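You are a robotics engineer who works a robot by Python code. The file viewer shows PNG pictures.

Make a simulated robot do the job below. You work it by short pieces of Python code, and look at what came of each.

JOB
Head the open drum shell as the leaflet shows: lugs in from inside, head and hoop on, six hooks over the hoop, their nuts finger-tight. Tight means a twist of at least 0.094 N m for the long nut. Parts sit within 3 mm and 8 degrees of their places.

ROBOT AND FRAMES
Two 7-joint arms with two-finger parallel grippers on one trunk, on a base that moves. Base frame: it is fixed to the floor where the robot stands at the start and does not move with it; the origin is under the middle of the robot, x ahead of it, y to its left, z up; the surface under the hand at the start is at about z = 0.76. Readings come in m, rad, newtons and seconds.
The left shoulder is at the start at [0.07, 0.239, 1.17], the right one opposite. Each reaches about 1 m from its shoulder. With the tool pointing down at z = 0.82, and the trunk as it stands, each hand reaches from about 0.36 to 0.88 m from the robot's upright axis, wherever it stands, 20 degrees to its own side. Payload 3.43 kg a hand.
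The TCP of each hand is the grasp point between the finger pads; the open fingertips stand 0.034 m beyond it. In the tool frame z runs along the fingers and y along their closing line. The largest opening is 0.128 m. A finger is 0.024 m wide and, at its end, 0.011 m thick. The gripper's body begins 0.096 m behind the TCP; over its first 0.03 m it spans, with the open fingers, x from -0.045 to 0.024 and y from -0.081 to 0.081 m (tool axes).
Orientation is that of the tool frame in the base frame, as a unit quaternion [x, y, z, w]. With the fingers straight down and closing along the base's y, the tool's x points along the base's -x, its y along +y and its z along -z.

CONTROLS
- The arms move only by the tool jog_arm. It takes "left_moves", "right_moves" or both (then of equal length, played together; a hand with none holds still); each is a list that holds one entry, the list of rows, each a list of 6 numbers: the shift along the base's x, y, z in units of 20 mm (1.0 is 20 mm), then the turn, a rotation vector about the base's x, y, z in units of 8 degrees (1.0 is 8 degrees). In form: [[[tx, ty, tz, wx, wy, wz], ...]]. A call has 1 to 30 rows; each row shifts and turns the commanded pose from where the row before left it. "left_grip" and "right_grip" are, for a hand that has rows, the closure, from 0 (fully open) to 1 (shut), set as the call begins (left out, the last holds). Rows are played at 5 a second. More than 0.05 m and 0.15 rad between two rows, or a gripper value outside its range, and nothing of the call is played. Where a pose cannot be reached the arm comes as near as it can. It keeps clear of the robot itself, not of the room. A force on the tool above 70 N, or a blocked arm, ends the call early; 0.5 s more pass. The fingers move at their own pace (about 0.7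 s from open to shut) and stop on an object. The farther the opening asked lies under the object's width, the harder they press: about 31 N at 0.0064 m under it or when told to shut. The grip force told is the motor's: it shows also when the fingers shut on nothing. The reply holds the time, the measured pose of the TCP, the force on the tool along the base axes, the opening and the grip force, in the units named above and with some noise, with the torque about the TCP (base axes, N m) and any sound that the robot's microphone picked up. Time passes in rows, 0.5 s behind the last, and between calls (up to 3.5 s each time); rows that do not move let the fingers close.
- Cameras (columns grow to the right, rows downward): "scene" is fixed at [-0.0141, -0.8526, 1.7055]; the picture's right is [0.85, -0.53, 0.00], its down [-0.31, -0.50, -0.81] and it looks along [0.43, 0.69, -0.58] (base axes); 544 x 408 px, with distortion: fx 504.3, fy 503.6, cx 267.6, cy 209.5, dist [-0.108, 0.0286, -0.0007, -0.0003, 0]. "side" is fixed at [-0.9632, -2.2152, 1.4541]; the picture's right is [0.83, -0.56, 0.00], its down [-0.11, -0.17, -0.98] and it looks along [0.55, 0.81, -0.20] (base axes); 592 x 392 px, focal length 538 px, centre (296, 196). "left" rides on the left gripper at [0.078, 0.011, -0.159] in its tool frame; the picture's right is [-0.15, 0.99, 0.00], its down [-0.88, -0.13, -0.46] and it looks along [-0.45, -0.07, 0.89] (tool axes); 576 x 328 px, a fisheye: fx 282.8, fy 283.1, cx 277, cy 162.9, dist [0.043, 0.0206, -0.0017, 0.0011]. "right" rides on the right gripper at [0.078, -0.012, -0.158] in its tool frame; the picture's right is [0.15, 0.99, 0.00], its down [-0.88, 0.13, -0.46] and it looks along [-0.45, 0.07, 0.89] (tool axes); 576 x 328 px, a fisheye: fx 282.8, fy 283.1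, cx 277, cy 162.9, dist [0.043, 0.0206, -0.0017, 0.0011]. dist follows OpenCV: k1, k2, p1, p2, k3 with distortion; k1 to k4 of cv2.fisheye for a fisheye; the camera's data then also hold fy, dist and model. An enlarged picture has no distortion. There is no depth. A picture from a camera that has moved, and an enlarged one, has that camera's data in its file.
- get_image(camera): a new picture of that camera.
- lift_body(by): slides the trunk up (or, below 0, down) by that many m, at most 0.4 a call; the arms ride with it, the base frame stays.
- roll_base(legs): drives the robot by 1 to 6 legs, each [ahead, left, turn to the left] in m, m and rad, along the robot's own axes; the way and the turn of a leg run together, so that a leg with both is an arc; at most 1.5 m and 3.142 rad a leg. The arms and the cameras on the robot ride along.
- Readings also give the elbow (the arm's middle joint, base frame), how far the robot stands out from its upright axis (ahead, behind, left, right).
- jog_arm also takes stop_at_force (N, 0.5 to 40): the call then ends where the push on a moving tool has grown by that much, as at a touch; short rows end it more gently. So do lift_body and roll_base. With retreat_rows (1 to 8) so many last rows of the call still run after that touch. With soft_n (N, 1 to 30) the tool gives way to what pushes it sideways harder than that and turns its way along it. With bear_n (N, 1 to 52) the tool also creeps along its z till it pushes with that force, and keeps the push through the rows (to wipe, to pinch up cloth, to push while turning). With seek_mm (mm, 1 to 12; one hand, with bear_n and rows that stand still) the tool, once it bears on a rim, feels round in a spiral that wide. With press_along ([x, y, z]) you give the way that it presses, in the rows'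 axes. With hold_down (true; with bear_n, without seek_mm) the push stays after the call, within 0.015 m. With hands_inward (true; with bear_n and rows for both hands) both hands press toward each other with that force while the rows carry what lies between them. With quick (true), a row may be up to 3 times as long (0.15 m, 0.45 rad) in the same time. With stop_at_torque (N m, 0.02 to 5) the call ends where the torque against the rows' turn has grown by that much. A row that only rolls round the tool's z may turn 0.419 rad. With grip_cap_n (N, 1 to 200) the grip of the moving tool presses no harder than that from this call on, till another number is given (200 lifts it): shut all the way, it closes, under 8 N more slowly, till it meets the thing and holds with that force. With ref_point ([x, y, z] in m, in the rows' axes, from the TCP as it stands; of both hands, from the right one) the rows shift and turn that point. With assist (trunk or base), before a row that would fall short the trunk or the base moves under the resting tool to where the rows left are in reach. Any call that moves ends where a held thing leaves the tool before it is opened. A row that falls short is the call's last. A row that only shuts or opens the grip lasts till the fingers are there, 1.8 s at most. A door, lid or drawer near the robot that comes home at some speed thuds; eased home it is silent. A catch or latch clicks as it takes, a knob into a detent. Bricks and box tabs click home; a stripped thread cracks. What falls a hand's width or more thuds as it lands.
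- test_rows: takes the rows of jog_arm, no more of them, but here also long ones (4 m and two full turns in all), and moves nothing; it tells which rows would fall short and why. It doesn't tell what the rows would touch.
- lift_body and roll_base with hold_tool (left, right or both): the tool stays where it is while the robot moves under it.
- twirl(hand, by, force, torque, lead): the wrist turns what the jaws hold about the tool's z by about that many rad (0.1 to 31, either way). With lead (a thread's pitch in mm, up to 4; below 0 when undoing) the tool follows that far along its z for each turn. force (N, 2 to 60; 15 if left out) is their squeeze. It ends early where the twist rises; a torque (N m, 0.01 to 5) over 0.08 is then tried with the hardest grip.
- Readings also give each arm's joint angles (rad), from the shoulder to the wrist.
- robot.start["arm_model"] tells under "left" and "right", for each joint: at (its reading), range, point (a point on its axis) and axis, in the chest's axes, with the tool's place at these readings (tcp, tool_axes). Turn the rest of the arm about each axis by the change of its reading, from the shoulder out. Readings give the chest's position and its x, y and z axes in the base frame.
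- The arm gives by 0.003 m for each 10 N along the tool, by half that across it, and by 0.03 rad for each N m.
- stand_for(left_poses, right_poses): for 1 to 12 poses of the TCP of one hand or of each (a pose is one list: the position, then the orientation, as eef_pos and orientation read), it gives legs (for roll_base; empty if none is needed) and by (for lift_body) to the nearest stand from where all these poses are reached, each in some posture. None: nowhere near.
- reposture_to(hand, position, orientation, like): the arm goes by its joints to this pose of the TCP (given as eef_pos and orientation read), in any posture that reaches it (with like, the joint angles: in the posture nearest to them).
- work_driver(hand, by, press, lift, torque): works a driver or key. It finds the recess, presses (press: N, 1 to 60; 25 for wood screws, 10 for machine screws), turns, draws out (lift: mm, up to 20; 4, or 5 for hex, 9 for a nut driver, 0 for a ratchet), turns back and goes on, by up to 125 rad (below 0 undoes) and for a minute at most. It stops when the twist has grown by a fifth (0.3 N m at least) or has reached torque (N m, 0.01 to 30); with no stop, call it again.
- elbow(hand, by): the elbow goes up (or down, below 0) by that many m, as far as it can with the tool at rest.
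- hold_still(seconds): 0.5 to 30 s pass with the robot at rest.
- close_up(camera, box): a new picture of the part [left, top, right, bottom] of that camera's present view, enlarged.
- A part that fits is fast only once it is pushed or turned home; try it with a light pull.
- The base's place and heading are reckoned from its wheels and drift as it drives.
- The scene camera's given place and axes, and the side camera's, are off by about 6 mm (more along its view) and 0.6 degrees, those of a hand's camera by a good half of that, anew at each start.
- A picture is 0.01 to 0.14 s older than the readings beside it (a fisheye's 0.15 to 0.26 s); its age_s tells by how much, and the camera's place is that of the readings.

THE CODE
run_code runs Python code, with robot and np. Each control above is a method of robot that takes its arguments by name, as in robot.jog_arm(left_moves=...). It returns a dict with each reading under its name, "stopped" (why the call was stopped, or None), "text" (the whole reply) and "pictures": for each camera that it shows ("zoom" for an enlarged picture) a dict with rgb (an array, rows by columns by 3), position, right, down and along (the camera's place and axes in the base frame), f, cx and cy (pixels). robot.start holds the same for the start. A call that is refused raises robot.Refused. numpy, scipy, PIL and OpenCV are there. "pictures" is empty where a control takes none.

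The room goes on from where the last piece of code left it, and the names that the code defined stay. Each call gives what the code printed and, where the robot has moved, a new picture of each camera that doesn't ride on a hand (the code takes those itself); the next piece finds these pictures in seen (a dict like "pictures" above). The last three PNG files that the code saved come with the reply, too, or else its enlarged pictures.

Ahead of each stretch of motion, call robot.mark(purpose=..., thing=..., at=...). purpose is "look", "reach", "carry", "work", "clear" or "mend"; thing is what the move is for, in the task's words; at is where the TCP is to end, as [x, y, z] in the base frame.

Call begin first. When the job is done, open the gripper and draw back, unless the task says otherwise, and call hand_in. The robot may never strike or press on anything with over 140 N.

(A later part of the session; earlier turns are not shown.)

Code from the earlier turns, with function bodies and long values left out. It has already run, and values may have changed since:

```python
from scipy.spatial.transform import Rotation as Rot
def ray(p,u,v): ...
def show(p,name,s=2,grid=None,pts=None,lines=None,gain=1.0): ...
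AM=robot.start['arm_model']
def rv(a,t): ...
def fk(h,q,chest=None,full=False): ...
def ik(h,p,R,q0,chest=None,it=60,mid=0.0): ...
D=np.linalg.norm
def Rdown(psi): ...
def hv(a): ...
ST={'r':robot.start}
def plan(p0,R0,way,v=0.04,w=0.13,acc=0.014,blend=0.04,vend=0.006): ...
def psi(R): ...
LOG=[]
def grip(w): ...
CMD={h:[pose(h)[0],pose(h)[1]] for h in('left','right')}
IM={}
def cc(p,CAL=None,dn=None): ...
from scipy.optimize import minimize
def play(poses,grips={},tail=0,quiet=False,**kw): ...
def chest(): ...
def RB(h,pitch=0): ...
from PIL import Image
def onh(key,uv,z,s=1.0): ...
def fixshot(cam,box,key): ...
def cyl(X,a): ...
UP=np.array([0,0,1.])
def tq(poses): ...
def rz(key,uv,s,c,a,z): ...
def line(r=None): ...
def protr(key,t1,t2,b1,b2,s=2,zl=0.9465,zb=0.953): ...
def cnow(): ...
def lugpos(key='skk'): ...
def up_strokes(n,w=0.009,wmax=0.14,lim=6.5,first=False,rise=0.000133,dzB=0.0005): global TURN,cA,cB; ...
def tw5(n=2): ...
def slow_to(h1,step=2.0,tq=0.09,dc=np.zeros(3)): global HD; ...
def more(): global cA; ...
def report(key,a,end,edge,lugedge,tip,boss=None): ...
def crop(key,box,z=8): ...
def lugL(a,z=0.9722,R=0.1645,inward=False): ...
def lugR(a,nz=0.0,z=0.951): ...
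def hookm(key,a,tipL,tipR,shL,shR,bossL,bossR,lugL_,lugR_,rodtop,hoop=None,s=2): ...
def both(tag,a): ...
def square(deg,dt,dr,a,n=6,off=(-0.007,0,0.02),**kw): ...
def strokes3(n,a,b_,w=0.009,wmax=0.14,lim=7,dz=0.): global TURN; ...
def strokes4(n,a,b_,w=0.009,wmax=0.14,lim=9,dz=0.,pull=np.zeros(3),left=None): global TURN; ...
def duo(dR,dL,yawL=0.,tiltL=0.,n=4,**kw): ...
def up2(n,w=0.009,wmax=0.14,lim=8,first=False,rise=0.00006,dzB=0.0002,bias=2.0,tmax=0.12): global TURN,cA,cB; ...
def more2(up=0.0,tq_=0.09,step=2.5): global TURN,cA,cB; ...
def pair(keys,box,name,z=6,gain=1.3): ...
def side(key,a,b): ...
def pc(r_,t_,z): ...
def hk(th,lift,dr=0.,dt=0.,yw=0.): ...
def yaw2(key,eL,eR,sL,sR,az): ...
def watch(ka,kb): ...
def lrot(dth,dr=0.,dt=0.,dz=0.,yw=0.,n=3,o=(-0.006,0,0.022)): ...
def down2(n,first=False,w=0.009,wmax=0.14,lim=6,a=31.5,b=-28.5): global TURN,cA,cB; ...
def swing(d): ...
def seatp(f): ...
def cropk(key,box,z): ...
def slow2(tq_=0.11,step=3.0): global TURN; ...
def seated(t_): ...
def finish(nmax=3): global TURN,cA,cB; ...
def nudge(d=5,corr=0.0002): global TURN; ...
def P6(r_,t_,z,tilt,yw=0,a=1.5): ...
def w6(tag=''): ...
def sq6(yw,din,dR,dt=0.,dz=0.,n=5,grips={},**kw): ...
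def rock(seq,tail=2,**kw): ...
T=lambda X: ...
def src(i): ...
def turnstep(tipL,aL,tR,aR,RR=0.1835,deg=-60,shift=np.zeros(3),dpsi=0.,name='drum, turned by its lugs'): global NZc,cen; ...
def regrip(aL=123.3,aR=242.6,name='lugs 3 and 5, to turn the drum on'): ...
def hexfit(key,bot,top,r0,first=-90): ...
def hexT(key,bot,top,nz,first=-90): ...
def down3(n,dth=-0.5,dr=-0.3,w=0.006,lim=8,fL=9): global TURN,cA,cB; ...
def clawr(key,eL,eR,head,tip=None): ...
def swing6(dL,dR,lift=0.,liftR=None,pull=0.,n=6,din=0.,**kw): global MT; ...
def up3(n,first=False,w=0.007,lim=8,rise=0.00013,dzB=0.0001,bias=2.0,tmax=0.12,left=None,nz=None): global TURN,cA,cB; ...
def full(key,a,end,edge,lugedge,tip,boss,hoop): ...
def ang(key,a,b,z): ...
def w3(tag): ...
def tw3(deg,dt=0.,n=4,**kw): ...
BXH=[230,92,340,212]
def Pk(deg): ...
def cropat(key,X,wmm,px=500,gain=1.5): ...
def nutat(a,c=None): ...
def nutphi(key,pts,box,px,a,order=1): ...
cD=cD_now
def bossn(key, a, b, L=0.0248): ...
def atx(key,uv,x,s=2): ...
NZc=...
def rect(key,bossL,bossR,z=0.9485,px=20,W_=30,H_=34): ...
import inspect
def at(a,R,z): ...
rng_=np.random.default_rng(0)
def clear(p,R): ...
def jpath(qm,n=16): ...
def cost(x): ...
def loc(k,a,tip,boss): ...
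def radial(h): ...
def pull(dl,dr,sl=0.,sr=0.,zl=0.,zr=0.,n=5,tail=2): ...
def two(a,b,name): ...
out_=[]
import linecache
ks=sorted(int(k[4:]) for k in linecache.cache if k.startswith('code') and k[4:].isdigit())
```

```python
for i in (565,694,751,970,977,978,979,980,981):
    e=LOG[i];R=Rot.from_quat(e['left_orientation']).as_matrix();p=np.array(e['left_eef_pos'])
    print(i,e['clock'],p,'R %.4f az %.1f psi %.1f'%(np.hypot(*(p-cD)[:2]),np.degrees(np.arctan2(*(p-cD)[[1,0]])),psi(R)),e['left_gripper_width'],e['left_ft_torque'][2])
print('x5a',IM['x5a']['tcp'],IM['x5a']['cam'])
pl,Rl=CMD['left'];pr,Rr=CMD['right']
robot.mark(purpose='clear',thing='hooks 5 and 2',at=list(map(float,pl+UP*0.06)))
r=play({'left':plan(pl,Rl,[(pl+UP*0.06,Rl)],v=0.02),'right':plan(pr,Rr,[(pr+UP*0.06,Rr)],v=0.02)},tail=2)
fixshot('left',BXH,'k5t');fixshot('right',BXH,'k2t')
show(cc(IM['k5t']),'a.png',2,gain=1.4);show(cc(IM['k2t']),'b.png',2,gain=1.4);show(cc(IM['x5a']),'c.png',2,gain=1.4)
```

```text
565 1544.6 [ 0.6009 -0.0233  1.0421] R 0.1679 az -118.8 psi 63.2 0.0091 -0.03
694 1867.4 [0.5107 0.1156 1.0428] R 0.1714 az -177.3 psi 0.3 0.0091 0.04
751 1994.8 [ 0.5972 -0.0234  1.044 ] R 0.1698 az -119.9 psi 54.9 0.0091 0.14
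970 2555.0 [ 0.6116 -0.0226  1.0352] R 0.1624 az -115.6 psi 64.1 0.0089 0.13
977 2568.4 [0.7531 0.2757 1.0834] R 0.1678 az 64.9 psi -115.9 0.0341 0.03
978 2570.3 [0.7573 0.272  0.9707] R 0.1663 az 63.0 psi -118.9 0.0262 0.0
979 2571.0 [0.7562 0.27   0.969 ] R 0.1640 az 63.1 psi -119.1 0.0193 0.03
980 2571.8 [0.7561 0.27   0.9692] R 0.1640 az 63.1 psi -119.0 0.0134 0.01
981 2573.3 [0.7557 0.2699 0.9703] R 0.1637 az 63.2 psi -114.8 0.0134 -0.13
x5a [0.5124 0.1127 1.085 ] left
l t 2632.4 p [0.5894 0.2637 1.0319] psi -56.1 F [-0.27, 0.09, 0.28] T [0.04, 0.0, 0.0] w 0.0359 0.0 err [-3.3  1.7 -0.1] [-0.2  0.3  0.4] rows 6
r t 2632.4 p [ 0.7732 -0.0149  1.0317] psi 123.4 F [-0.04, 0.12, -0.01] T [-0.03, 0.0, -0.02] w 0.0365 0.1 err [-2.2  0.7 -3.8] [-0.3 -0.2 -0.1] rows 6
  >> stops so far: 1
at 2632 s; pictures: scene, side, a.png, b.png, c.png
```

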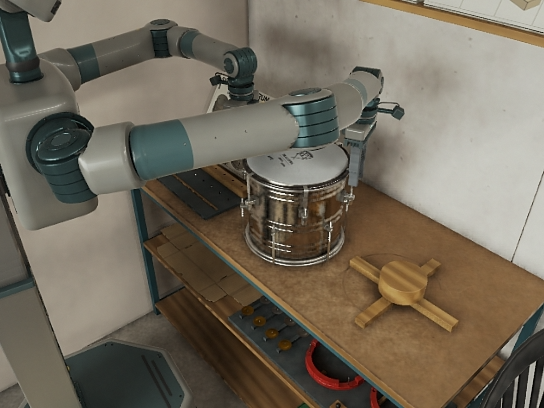

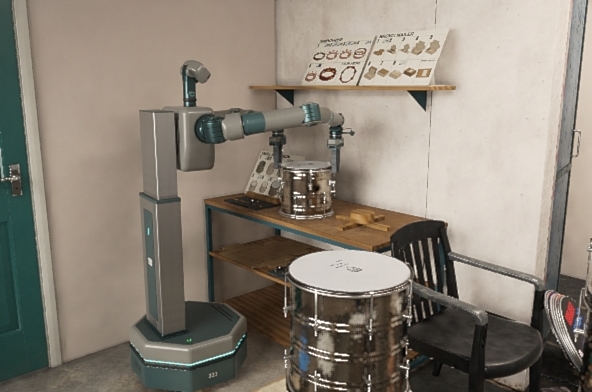

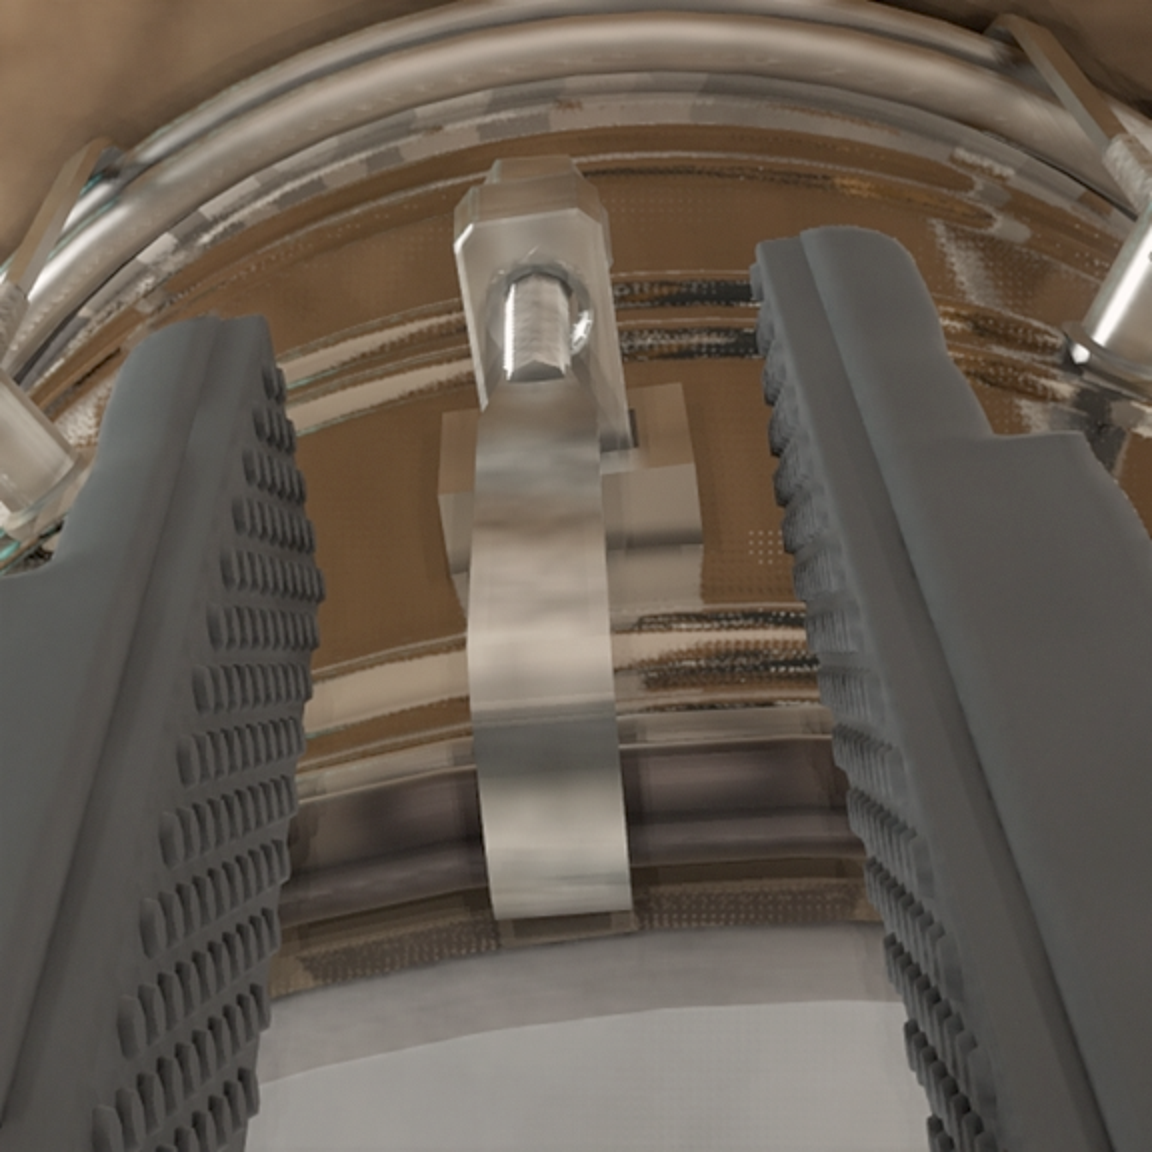

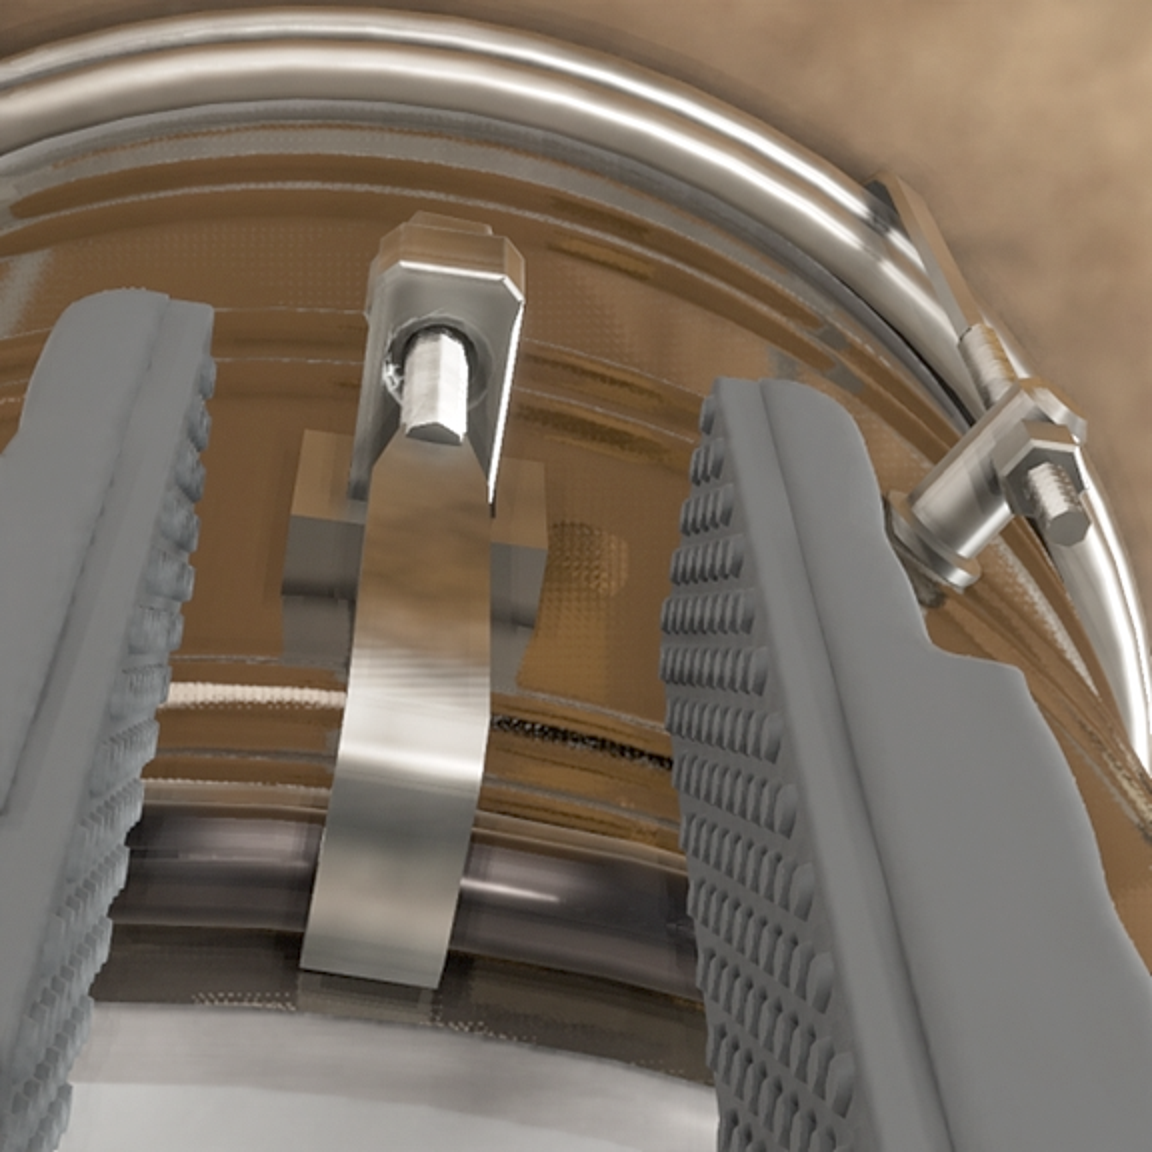

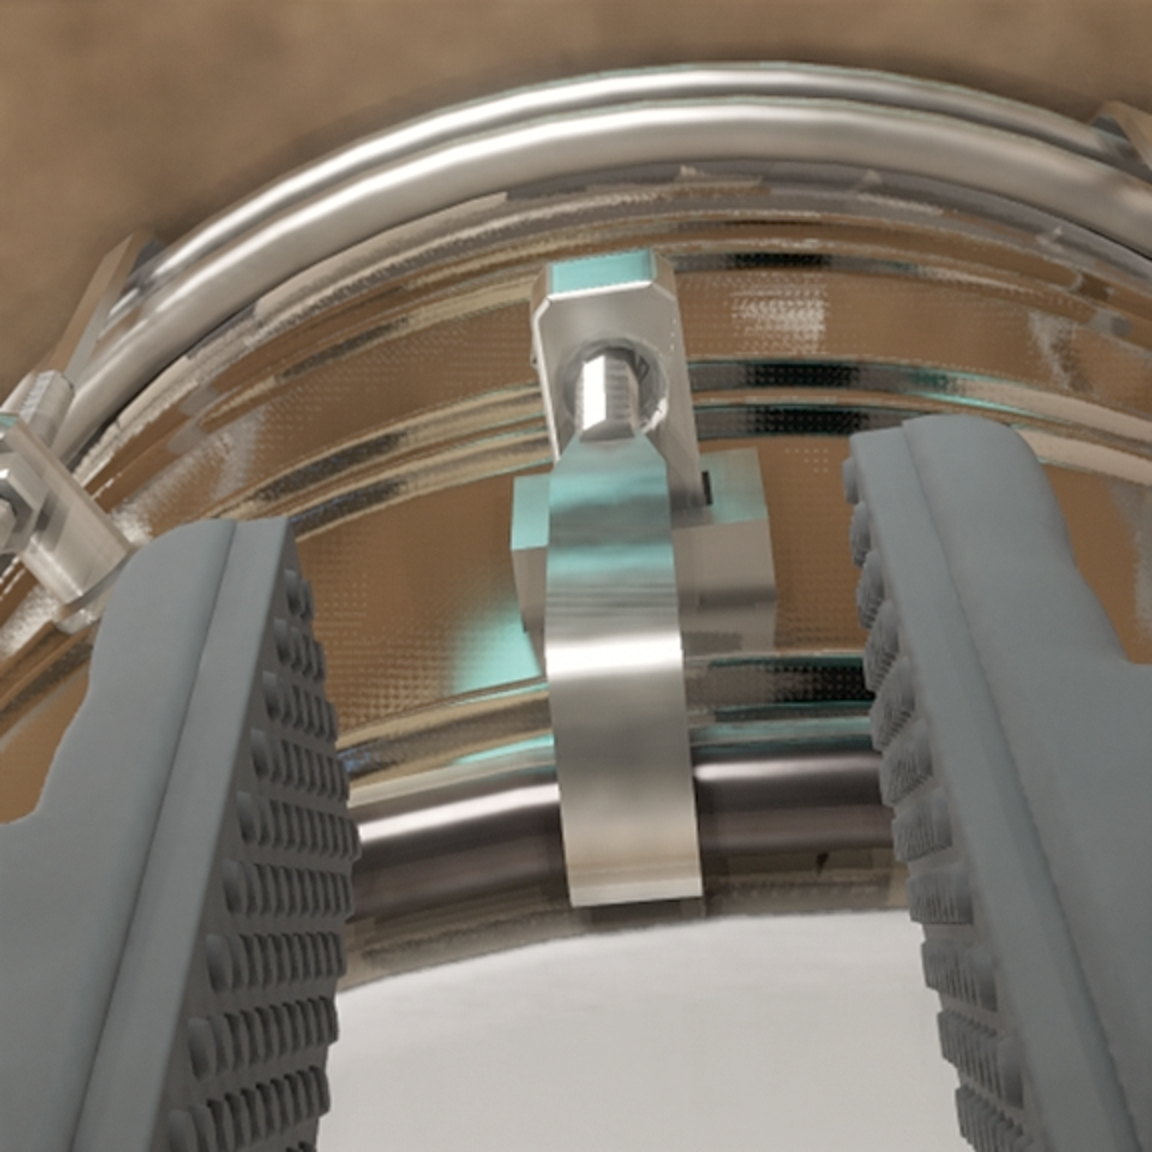

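```python
def rel_(key,boss,end,edges,z=1.0278):
    b=ang(key,boss[0],boss[1],0.953);e=ang(key,end[0],end[1],z)
    s=[(ang(key,a_,b_,1.031)-b+90+90)%180-90 for a_,b_ in edges]
    B=(onh(key,boss[0],0.953,2)+onh(key,boss[1],0.953,2))/2;E=(onh(key,end[0],z,2)+onh(key,end[1],z,2))/2
    o=hv(b+90);t=hv(b+180)
    print(key,'end yaw %.1f'%((e-b+90)%180-90),'edges',np.round(s,1),'claw end: out %.1f tan %.1f'%((E-B)@o*1e3,(E-B)@t*1e3))
rel_('k5t',((439,494),(694,463)),((497,920),(632,909)),(((474,740),(494,915)),((617,730),(631,905))))
rel_('x5a',((511,549),(768,517)),((573,907),(701,897)),(((552,730),(570,895)),((688,720),(701,890))))
rel_('k2t',((290,515),(547,548)),((301,968),(438,988)),(((326,830),(302,962)),((470,830),(441,982))))
rel_('k4t',((443,321),(659,285)),((540,612),(648,590)),(((512,505),(538,608)),((622,475),(647,585))))
pair(['k5t'],[220,60,330,210],'a.png',z=7);pair(['k5b','k5f'],[235,100,305,170],'b.png',z=8);pair(['k5a','k5c','k5e'],[225,85,305,165],'c.png',z=6)
```

```text
k5t end yaw -2.0 edges [-2.1 -2.4] claw end: out -2.3 tan 1.8
x5a end yaw -2.5 edges [-1.8 -2.4] claw end: out -3.1 tan 2.0
k2t end yaw -1.9 edges [-2.6 -1.6] claw end: out -2.5 tan 1.4
k4t end yaw 2.9 edges [3.2 3.1] claw end: out -2.5 tan -2.4
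at 2632 s; pictures: a.png, b.png, c.png
```

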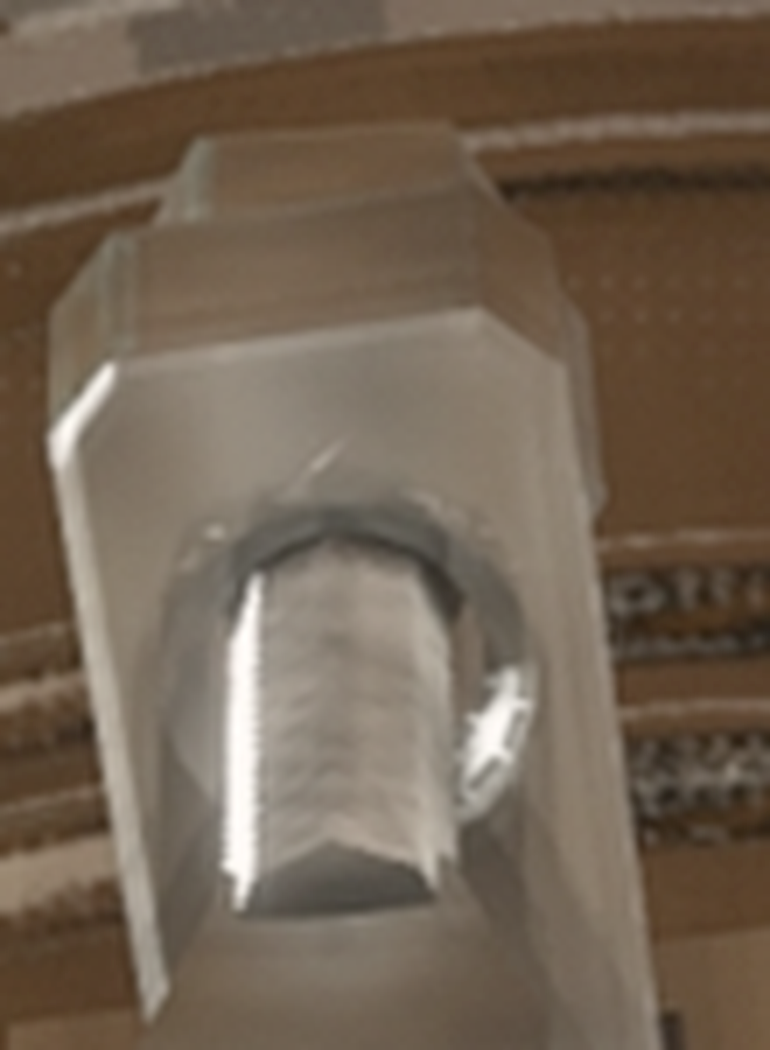

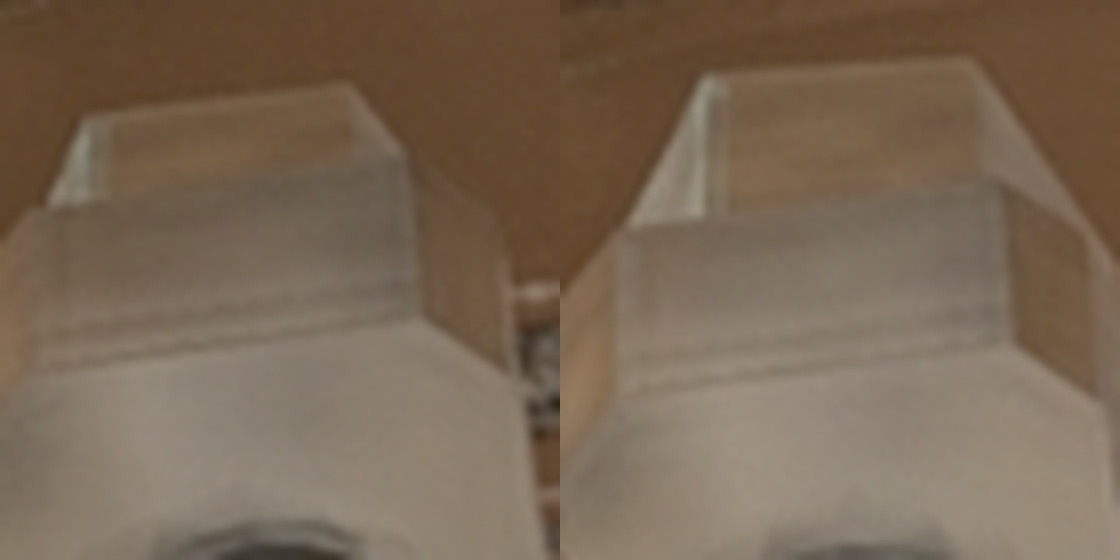

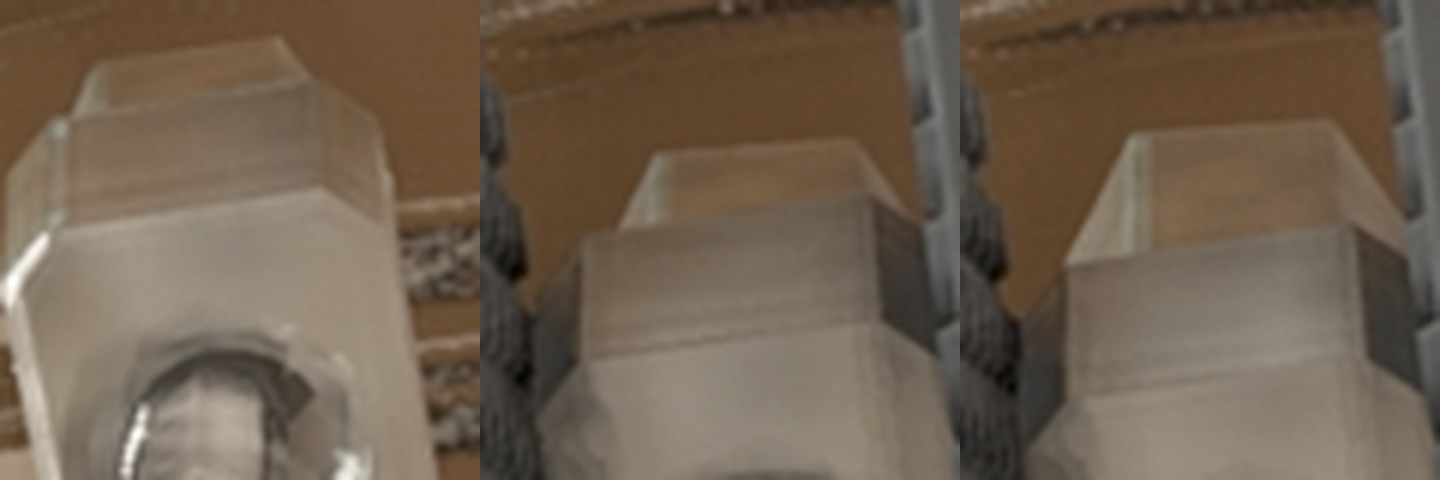

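```python
def c2(box,z,x,y,dx=0): return ((box[0]+(x-dx+.5)/z)*2-.5,(box[1]+(y+.5)/z)*2-.5)
bb=[235,100]
for k,a_,b_,boss in (('k5b',c2(bb,8,87,118),c2(bb,8,347,82),((445,524),(686,495))),('k5f',c2(bb,8,712,76,560),c2(bb,8,972,59,560),((453,546),(692,518))),('k5t',c2([220,60],7,200,140),c2([220,60],7,450,124),((439,494),(694,463)))):
    e=ang(k,a_,b_,0.921);b=ang(k,boss[0],boss[1],0.953);M=(onh(k,a_,0.921,2)+onh(k,b_,0.921,2))/2
    print(k,'flat normal %.1f socket normal %.1f rel %.1f'%(e+90,b+90,e-b),cyl(M,123.6),'len %.1f'%(1e3*D(onh(k,a_,0.921,2)-onh(k,b_,0.921,2))))
for i in (565,579,695,751,855,970): print(i,LOG[i]['right_eef_pos'],Rot.from_quat(LOG[i]['right_orientation']).as_matrix()[:,2].round(3),Rot.from_quat(LOG[i]['right_orientation']).as_matrix()[:,1].round(3),LOG[i]['left_eef_pos'])
ch=chest();ql0=np.array(ST['r']['left_joint angles']);print(ql0,ST['r']['left_elbow'],np.round(AM['left']['range'],2).tolist())
n5=at(123.3,0.159,0.923)
rgl=np.array(AM['left']['range'])
for nm,fl_ in (('cam up',np.eye(3)),('cam down',np.diag([-1.,-1,1]))):
  for h_ in (-30,-90):
    Rg=RB(h_)@fl_;S=[]
    for k in range(50):
        q,e=ik('left',n5-Rg[:,2]*0.024,Rg,np.clip(ql0+rng_.normal(size=7)*1.0,rgl[:,0],rgl[:,1]),ch,mid=0.1)
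        if e<1e-3: S.append(q)
    S.sort(key=lambda q:D(q-ql0))
    for q in S[:1]+S[len(S)//2:len(S)//2+1]+S[-1:]: print(nm,h_,q.round(2),fk('left',q,ch,True)[2][3].round(3))
pair(['k2c','k2g'],[195,115,275,195],'a.png',z=7);pair(['k4a','k4h'],[235,90,315,170],'b.png',z=7)
```

```text
k5b flat normal 123.9 socket normal 123.4 rel 0.5 r 160.5 t -1.4 z 921.0 len 7.4
k5f flat normal 119.5 socket normal 123.2 rel -3.7 r 166.2 t -2.4 z 921.0 len 7.3
k5t flat normal 119.2 socket normal 123.0 rel -3.8 r 166.7 t -0.1 z 921.0 len 7.4
565 [0.5938, -0.0434, 0.919] [ 0.358  0.934 -0.003] [ 0.934 -0.358 -0.004] [0.6009, -0.0233, 1.0421]
579 [0.7644, -0.0358, 0.9163] [-0.211  0.978 -0.   ] [0.978 0.211 0.002] [0.7643, -0.0206, 1.0437]
695 [0.4946, 0.1209, 0.918] [ 0.976 -0.219 -0.006] [-0.219 -0.976  0.001] [0.5107, 0.1155, 1.0428]
751 [0.5916, -0.0424, 0.9193] [ 0.432  0.902 -0.002] [ 0.902 -0.432  0.006] [0.5972, -0.0234, 1.044]
855 [0.4953, 0.1073, 0.9242] [0.959 0.284 0.003] [ 0.284 -0.959  0.002] [0.5157, 0.1173, 1.0364]
970 [0.5968, -0.0407, 0.9188] [ 0.579  0.816 -0.002] [ 0.816 -0.579 -0.003] [0.6116, -0.0226, 1.0352]
[ 1.606  0.365 -1.566  1.782  1.607 -1.578  0.44 ] [0.5004, 0.5936, 1.2671] [[-1.15, 2.97], [-0.4, 2.57], [-2.57, 2.57], [0.03, 2.51], [-2.86, 2.86], [-2.01, 2.01], [-3.0, 3.0]]
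cam up -30 [ 0.18  0.53 -0.88  2.12  2.43  0.53  1.14] [0.18  0.663 0.881]
cam up -30 [ 1.21  0.54 -2.25  2.12 -0.89 -1.4  -1.08] [0.442 0.665 1.1  ]
cam up -30 [-0.02  0.33 -0.57  2.12 -0.21 -0.38 -2.67] [0.113 0.591 0.842]
cam up -90 [ 0.74  0.7  -1.15  1.52  2.71 -0.84  1.32] [0.336 0.719 1.004]
cam up -90 [ 0.38  0.35 -0.34  1.52  1.96 -1.27  1.78] [0.27  0.604 0.886]
cam up -90 [ 0.4   0.4  -0.42  1.52 -1.11  1.21 -1.4 ] [0.275 0.623 0.896]
cam down -30 [-0.11  0.16 -0.39  2.12  0.31 -0.39 -0.18] [0.076 0.524 0.827]
cam down -30 [ 0.15  0.51 -0.84  2.12 -0.67 -0.51  1.08] [0.171 0.656 0.875]
cam down -30 [ 1.19  0.56 -2.21  2.12  2.24  1.38 -1.1 ] [0.435 0.671 1.093]
cam down -90 [ 0.4   0.4  -0.42  1.52  2.03 -1.21 -1.4 ] [0.275 0.623 0.896]
cam down -90 [ 1.29  0.68 -2.06  1.52  0.51  0.86  0.61] [0.425 0.714 1.139]
cam down -90 [ 0.76  0.7  -1.18  1.52 -0.4   0.83  1.29] [0.339 0.721 1.009]
at 2632 s; pictures: a.png, b.png
```

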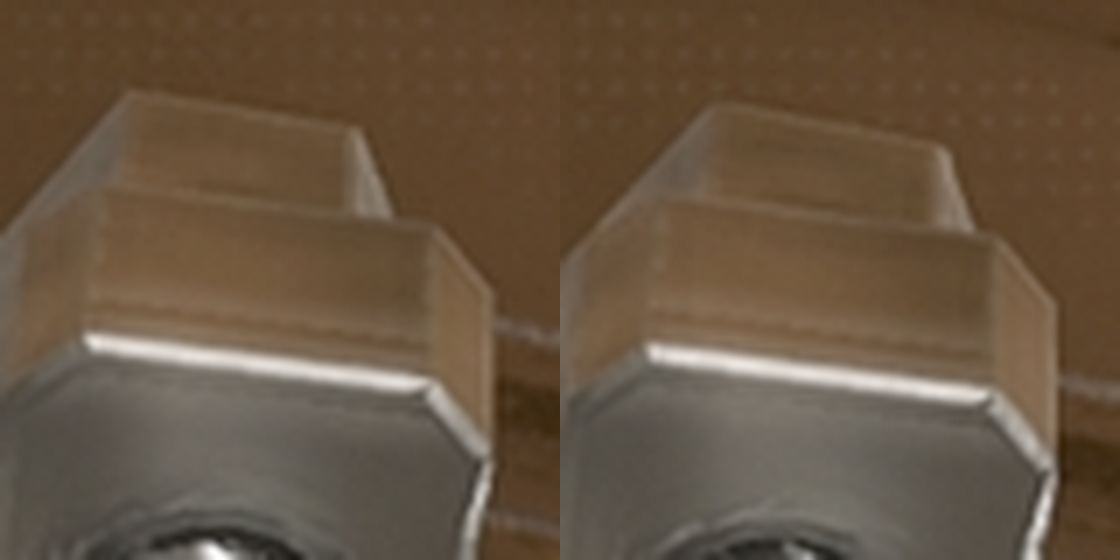

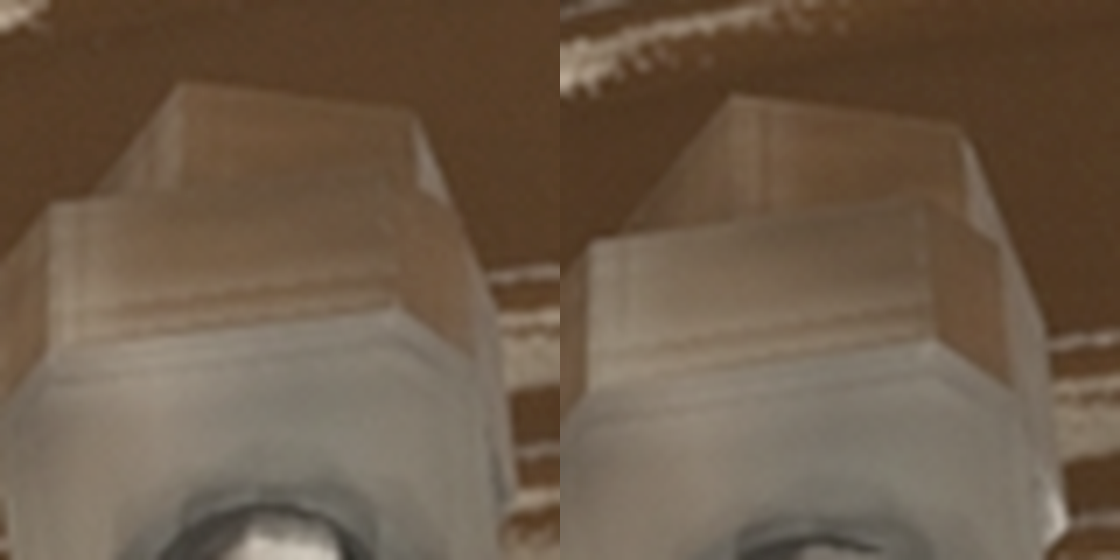

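```python
E=np.array([e['left_elbow'] for e in LOG]);i=np.argsort(-E[:,1])[:5];print(E[i])
sc_=dict(robot.get_image(camera='scene')['pictures']['scene']);sc_['cam']='scene';sd_=dict(robot.get_image(camera='side')['pictures']['side']);sd_['cam']='side'
o1,d1=ray(cc(sc_),248.5,40);o2,d2=ray(cc(sd_),275,40)
t=np.linalg.lstsq(np.c_[d1[:2],-d2[:2]],(o2-o1)[:2],rcond=None)[0];print('room corner',(o1+t[0]*d1).round(3))
for nm,uv in (('table far-left front',(139,166)),('leaflet low left',(194,148)),('tray',(156,178)),('tray',(191,164)),('tray',(205,220))):
    o,d=ray(cc(sc_),*uv);print(nm,(o+d*(0.761-o[2])/d[2]).round(3))
show(cc(sc_),'a.png',2);show(cc(sd_),'b.png',2)
```

```text
[[0.1799 0.6098 1.1622]
 [0.1881 0.6088 1.1562]
 [0.1767 0.6085 1.1672]
 [0.1701 0.6074 1.2039]
 [0.2046 0.6068 1.1559]]
room corner [1.012 0.952 1.088]
table far-left front [0.428 0.772 0.761]
leaflet low left [0.661 0.789 0.761]
tray [0.451 0.658 0.761]
tray [0.599 0.681 0.761]
tray [0.489 0.337 0.761]
at 2632 s; pictures: a.png, b.png
```

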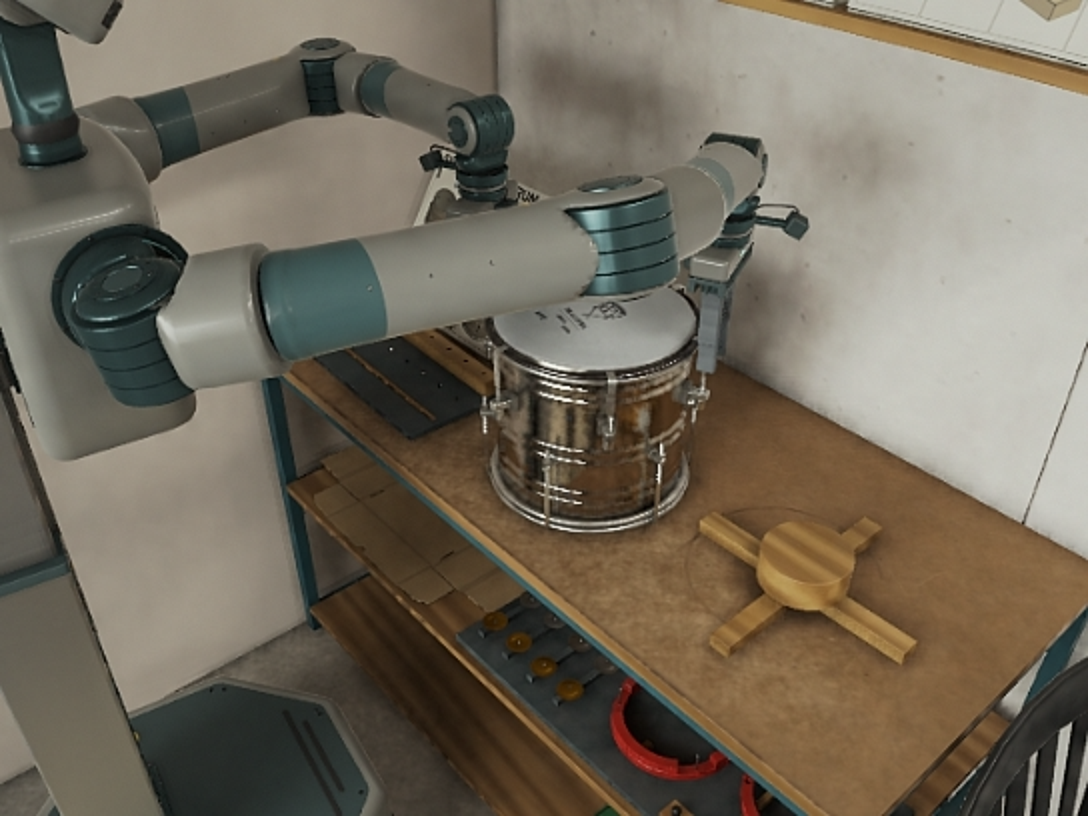

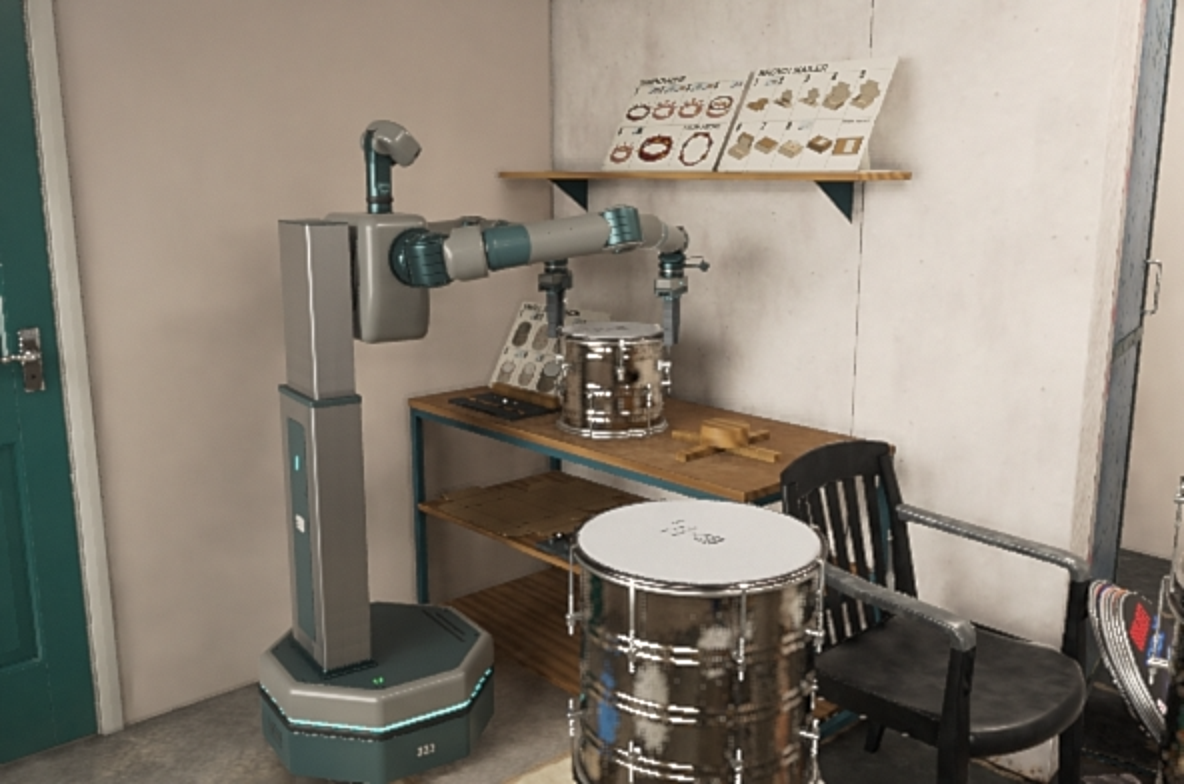

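```python
k='k5t';B5=(onh(k,(439,494),0.953,2)+onh(k,(694,463),0.953,2))/2;A5=123.1;o5,t5=hv(A5),hv(A5+90)
E5=(onh(k,(497,920),1.0278,2)+onh(k,(632,909),1.0278,2))/2
Nf=(onh(k,c2([220,60],7,200,140),0.921,2)+onh(k,c2([220,60],7,450,124),0.921,2))/2
N5=Nf-hv(119.3)*0.00635-o5*0.0005;N5[2]=0.927
print('boss',B5,'claw end',E5,'nut',N5,'nut-boss out %.1f tan %.1f'%((N5-B5)@o5*1e3,(N5-B5)@t5*1e3),'left tcp-boss %.1f'%((IM[k]['tcp']-B5)@o5*1e3),'hoop outer %.1f'%((onh(k,(650,742),1.021,2)-B5)@o5*1e3))
MT5=rv(t5,np.radians(-3));print('tilted up axis, outward part',(MT5@UP)@o5)
def nutL(h,nz=0.024,c=None,dz=-0.0065):
    c=N5 if c is None else c;R=MT5@RB(h);return (c+R@np.array([dz,0,-nz]),R)
pl,Rl=CMD['left'];pr,Rr=CMD['right'];ch=chest();ql0=np.array(ST['r']['left_joint angles']);offl=pl-fk('left',ql0,ch)[0]
pbL=pl+o5*0.035
qb,e=ik('left',pbL-offl,Rl,ql0,ch);print(qb.round(2),e)
pre=nutL(-30.7,0.062);pre=(pre[0]+[0.002,-0.0015,0.001],pre[1]);pre2=(pre[0]-pre[1][:,2]*0.025,pre[1])
qe,e=ik('left',pre2[0]-offl,pre2[1],np.array([1.0,0.6,-1.95,2.12,2.3,1.2,1.9]),ch);print(qe.round(2),e,fk('left',qe,ch,True)[2][3])
def jpathL(qm,n=16):
    out=[]
    for t in np.linspace(0,1,n+1):
        q=(1-t)**2*qb+2*t*(1-t)*qm+t*t*qe;p,R=fk('left',q,ch);out.append((p+offl,R,q))
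    return out
def costL(x):
    J=jpathL(x);c=0
    for i,(p,R,q) in enumerate(J):
        t=i/16;need=0.018+0.035*min(1,t*4,(1-t)*4)
        c+=max(0,need-clear(p,R))**2*3000+max(0,0.915-p[2])**2*3000+max(0,p[0]-0.60)**2*1000+np.sum(np.maximum(0,0.2-np.minimum(q-rgl[:,0],rgl[:,1]-q))**2)*10
    c+=sum(D(a[0]-b[0])+0.1*D(Rot.from_matrix(a[1]@b[1].T).as_rotvec()) for a,b in zip(J[:-1],J[1:]))
    return c+0.02*D(x-(qb+qe)/2)**2
res=minimize(costL,(qb+qe)/2,method='Powell',options=dict(maxiter=15));J=jpathL(res.x)
for p,R,q in J[::2]: print(p.round(3),'az %.0f R %.3f'%(np.degrees(np.arctan2(*(p-cD)[[1,0]]))%360,np.hypot(*(p-cD)[:2])),'z',R[:,2].round(2),'clear %.3f'%clear(p,R),q.round(2))
wayL=[(pbL,Rl,0.012)]+[(p,R,0.02) for p,R,q in J[2:-1:2]]+[(pre2[0],pre2[1],0.012),pre]
PL=plan(pl,Rl,wayL,v=0.04,w=0.14);print(len(PL));print(tq({'left':PL[:30]}))
```

```text
boss [0.6022 0.2437 0.953 ] claw end [0.6019 0.2408 1.0278] nut [0.5931 0.2567 0.927 ] nut-boss out 15.8 tan 0.5 left tcp-boss 23.1 hoop outer 7.1
tilted up axis, outward part -0.052335956242943835
[ 1.61  0.44 -1.57  1.89  1.61 -1.58  0.46] 4.026236132006532e-06
[ 0.98  0.74 -2.03  2.29  2.17  1.25  1.81] 0.00014164400520305168 [0.3633 0.734  1.0526]
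[0.574 0.291 1.032] az 123 R 0.199 z [ 0. -0. -1.] clear 0.022 [ 1.61  0.44 -1.57  1.89  1.61 -1.58  0.46]
[0.6   0.25  1.163] az 123 R 0.150 z [ 0.32 -0.28 -0.9 ] clear 0.096 [ 1.73  0.51 -1.41  2.02  1.48 -1.42  0.84]
[0.582 0.212 1.258] az 139 R 0.134 z [ 0.45 -0.54 -0.71] clear 0.187 [ 1.8   0.56 -1.31  2.13  1.41 -1.2   1.17]
[0.538 0.179 1.307] az 159 R 0.154 z [ 0.38 -0.77 -0.52] clear 0.233 [ 1.81  0.61 -1.28  2.21  1.39 -0.93  1.43]
[0.487 0.154 1.318] az 171 R 0.197 z [ 0.18 -0.92 -0.34] clear 0.246 [ 1.76  0.65 -1.31  2.27  1.43 -0.61  1.63]
[0.451 0.144 1.309] az 175 R 0.232 z [-0.02 -1.   -0.1 ] clear 0.214 [ 1.65  0.69 -1.39  2.31  1.53 -0.22  1.77]
[0.459 0.155 1.28 ] az 172 R 0.225 z [-0.   -0.97  0.23] clear 0.155 [ 1.49  0.71 -1.54  2.33  1.69  0.21  1.84]
[0.521 0.197 1.172] az 156 R 0.177 z [ 0.4  -0.84  0.37] clear 0.092 [ 1.26  0.73 -1.76  2.32  1.9   0.71  1.86]
[0.52  0.3   0.926] az 133 R 0.239 z [ 0.86 -0.51 -0.05] clear 0.030 [ 0.98  0.74 -2.03  2.29  2.17  1.25  1.81]
36
every row is in reach
at 2632 s; pictures: scene, side
```

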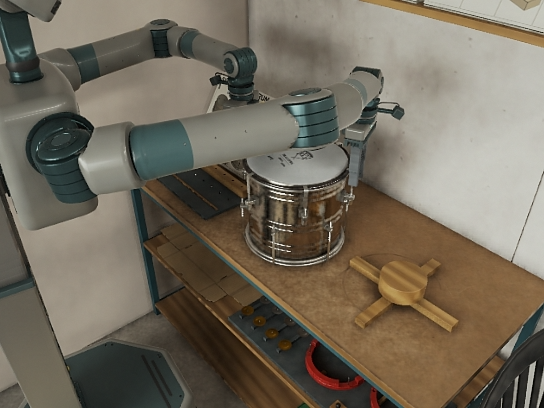

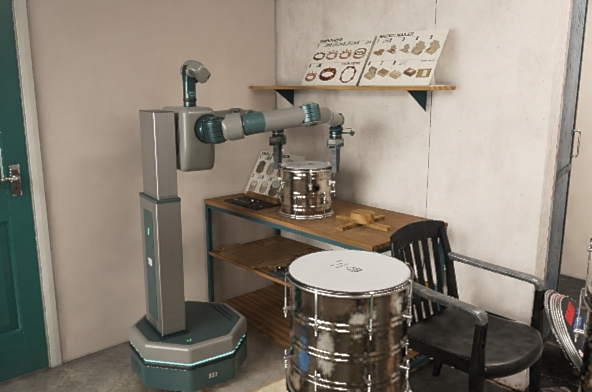

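```python
FL=np.diag([-1.,-1,1])
def trial(nm,way):
    P=plan(pl,Rl,way,v=0.04,w=0.14);Q=P if len(P)<=30 else [P[int(round(i))] for i in np.linspace(0,len(P)-1,30)]
    q=ql0.copy();qs=[]
    for p,R in P:
        q,e=ik('left',p-offl,R,q,ch,it=20,mid=0.05);qs.append(q)
    print(nm,len(P),'minclear %.3f'%min(clear(p,R) for p,R in P[3:-4]),tq({'left':Q})[:200],np.round(qs[-1],2),'min|q6| %.2f'%np.abs(np.array(qs)[:,5]).min());return P
Rup,Rdn=pre[1],pre[1]@FL
def mid(R1,f): return Rot.from_rotvec(Rot.from_matrix(R1@Rl.T).as_rotvec()*f).as_matrix()@Rl
Pd=trial('down',[(pbL,Rl,0.015),(at(130,0.245,0.98),mid(Rdn,0.5),0.05),(pre2[0],Rdn,0.012),(pre[0],Rdn)])
for nm,Rm in (('up+',rv(UP,np.radians(0))@RB(-30,45)@rv([0,0,1],np.radians(90))),('up-',RB(-30,45)@rv([0,0,1],np.radians(-90)))):
    trial(nm,[(pbL,Rl,0.015),(at(130,0.25,0.99),Rm,0.05),(pre2[0],Rup,0.012),(pre[0],Rup)])
```

```text
down 15 minclear 0.029 every row is in reach [ 0.47  0.74 -1.34  2.24 -0.87 -0.85  1.47] min|q6| 0.85
up+ 31 minclear 0.013 left hand would fall short: row 16, 17, 18 (row 16: joint 4 at its end (1 is at the shoulder); short by 0.002 m and 0.052 rad; another posture of the arm reaches the last pose; with assist the robot l [-0.26 -0.1  -0.12  2.24  0.75 -0.67  2.33] min|q6| 0.66
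up- 26 minclear 0.022 left hand would fall short: row 12, 13, 14, 15, 16, 17 (row 12: joint 4 at its end (1 is at the shoulder); short by 0.005 m and 0.122 rad; another posture of the arm reaches the last pose; with assist [ 0.81  0.75 -1.76  2.24 -0.92 -1.09 -1.44] min|q6| 1.09
at 2632 s; pictures: scene, side
```

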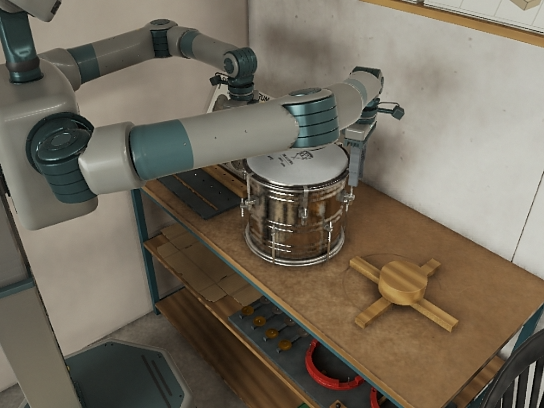

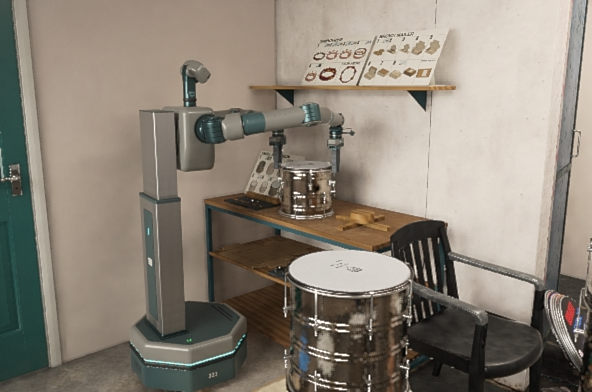

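```python
g5r=B5+o5*0.0225+t5*0.0013+[0.002,-0.001,0];g5r[2]=1.078
Rr5=Rdown(A5-2.2)
wayR=[(np.r_[pr[:2],1.092],Rr,0.025),(np.r_[g5r[:2]-o5[:2]*0.03,1.092],Rr5,0.02),(g5r,Rr5)]
PR=plan(pr,Rr,wayR,v=0.035);PR=[(pr,Rr)]*2+PR
t=tq({'left':Pd,'right':PR});print(len(Pd),len(PR),t)
if t.startswith('every'):
    robot.mark(purpose='mend',thing='nut of hook 5 (snug it again)',at=list(map(float,pre[0])))
    r=play({'left':Pd,'right':PR},{'left':grip(0.024),'right':grip(0.030)},tail=2)
    print(r['left_joint angles'],r['left_elbow'],r['right_joint angles'])
    fixshot('left',BXH,'n5a');fixshot('right',BXH,'h5a')
    show(cc(IM['n5a']),'a.png',2,gain=1.4);show(cc(IM['h5a']),'b.png',2,gain=1.4)
```

```text
15 15 every row is in reach
l t 2634.6 p [0.5285 0.3077 0.9827] psi -49.8 F [0.7, -0.7, -0.4] T [0.03, 0.05, 0.03] w 0.0238 0.0 err [-13.2  20.6  58.3] [ 32.   34.7 -11. ] rows 17
r t 2634.6 p [0.7158 0.0716 1.0892] psi 123.0 F [0.1, -0.4, 0.5] T [0.03, 0.05, -0.03] w 0.0302 0.0 err [ 125.  -189.3   11.2] [ 0.  -0.2  2.1] rows 17
  >> the left forearm leant on something, up to 59 N | stops so far: 2 | stopped in row 9 (left hand): the arm was blocked; the commanded pose is now the measured one
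[1.278, 0.766, -1.548, 2.452, 0.677, -1.25, 0.942] [0.4064, 0.7429, 1.1576] [1.859, 0.454, -1.862, 1.403, -1.295, 1.457, 1.89]
at 2635 s; pictures: scene, side, a.png, b.png
```

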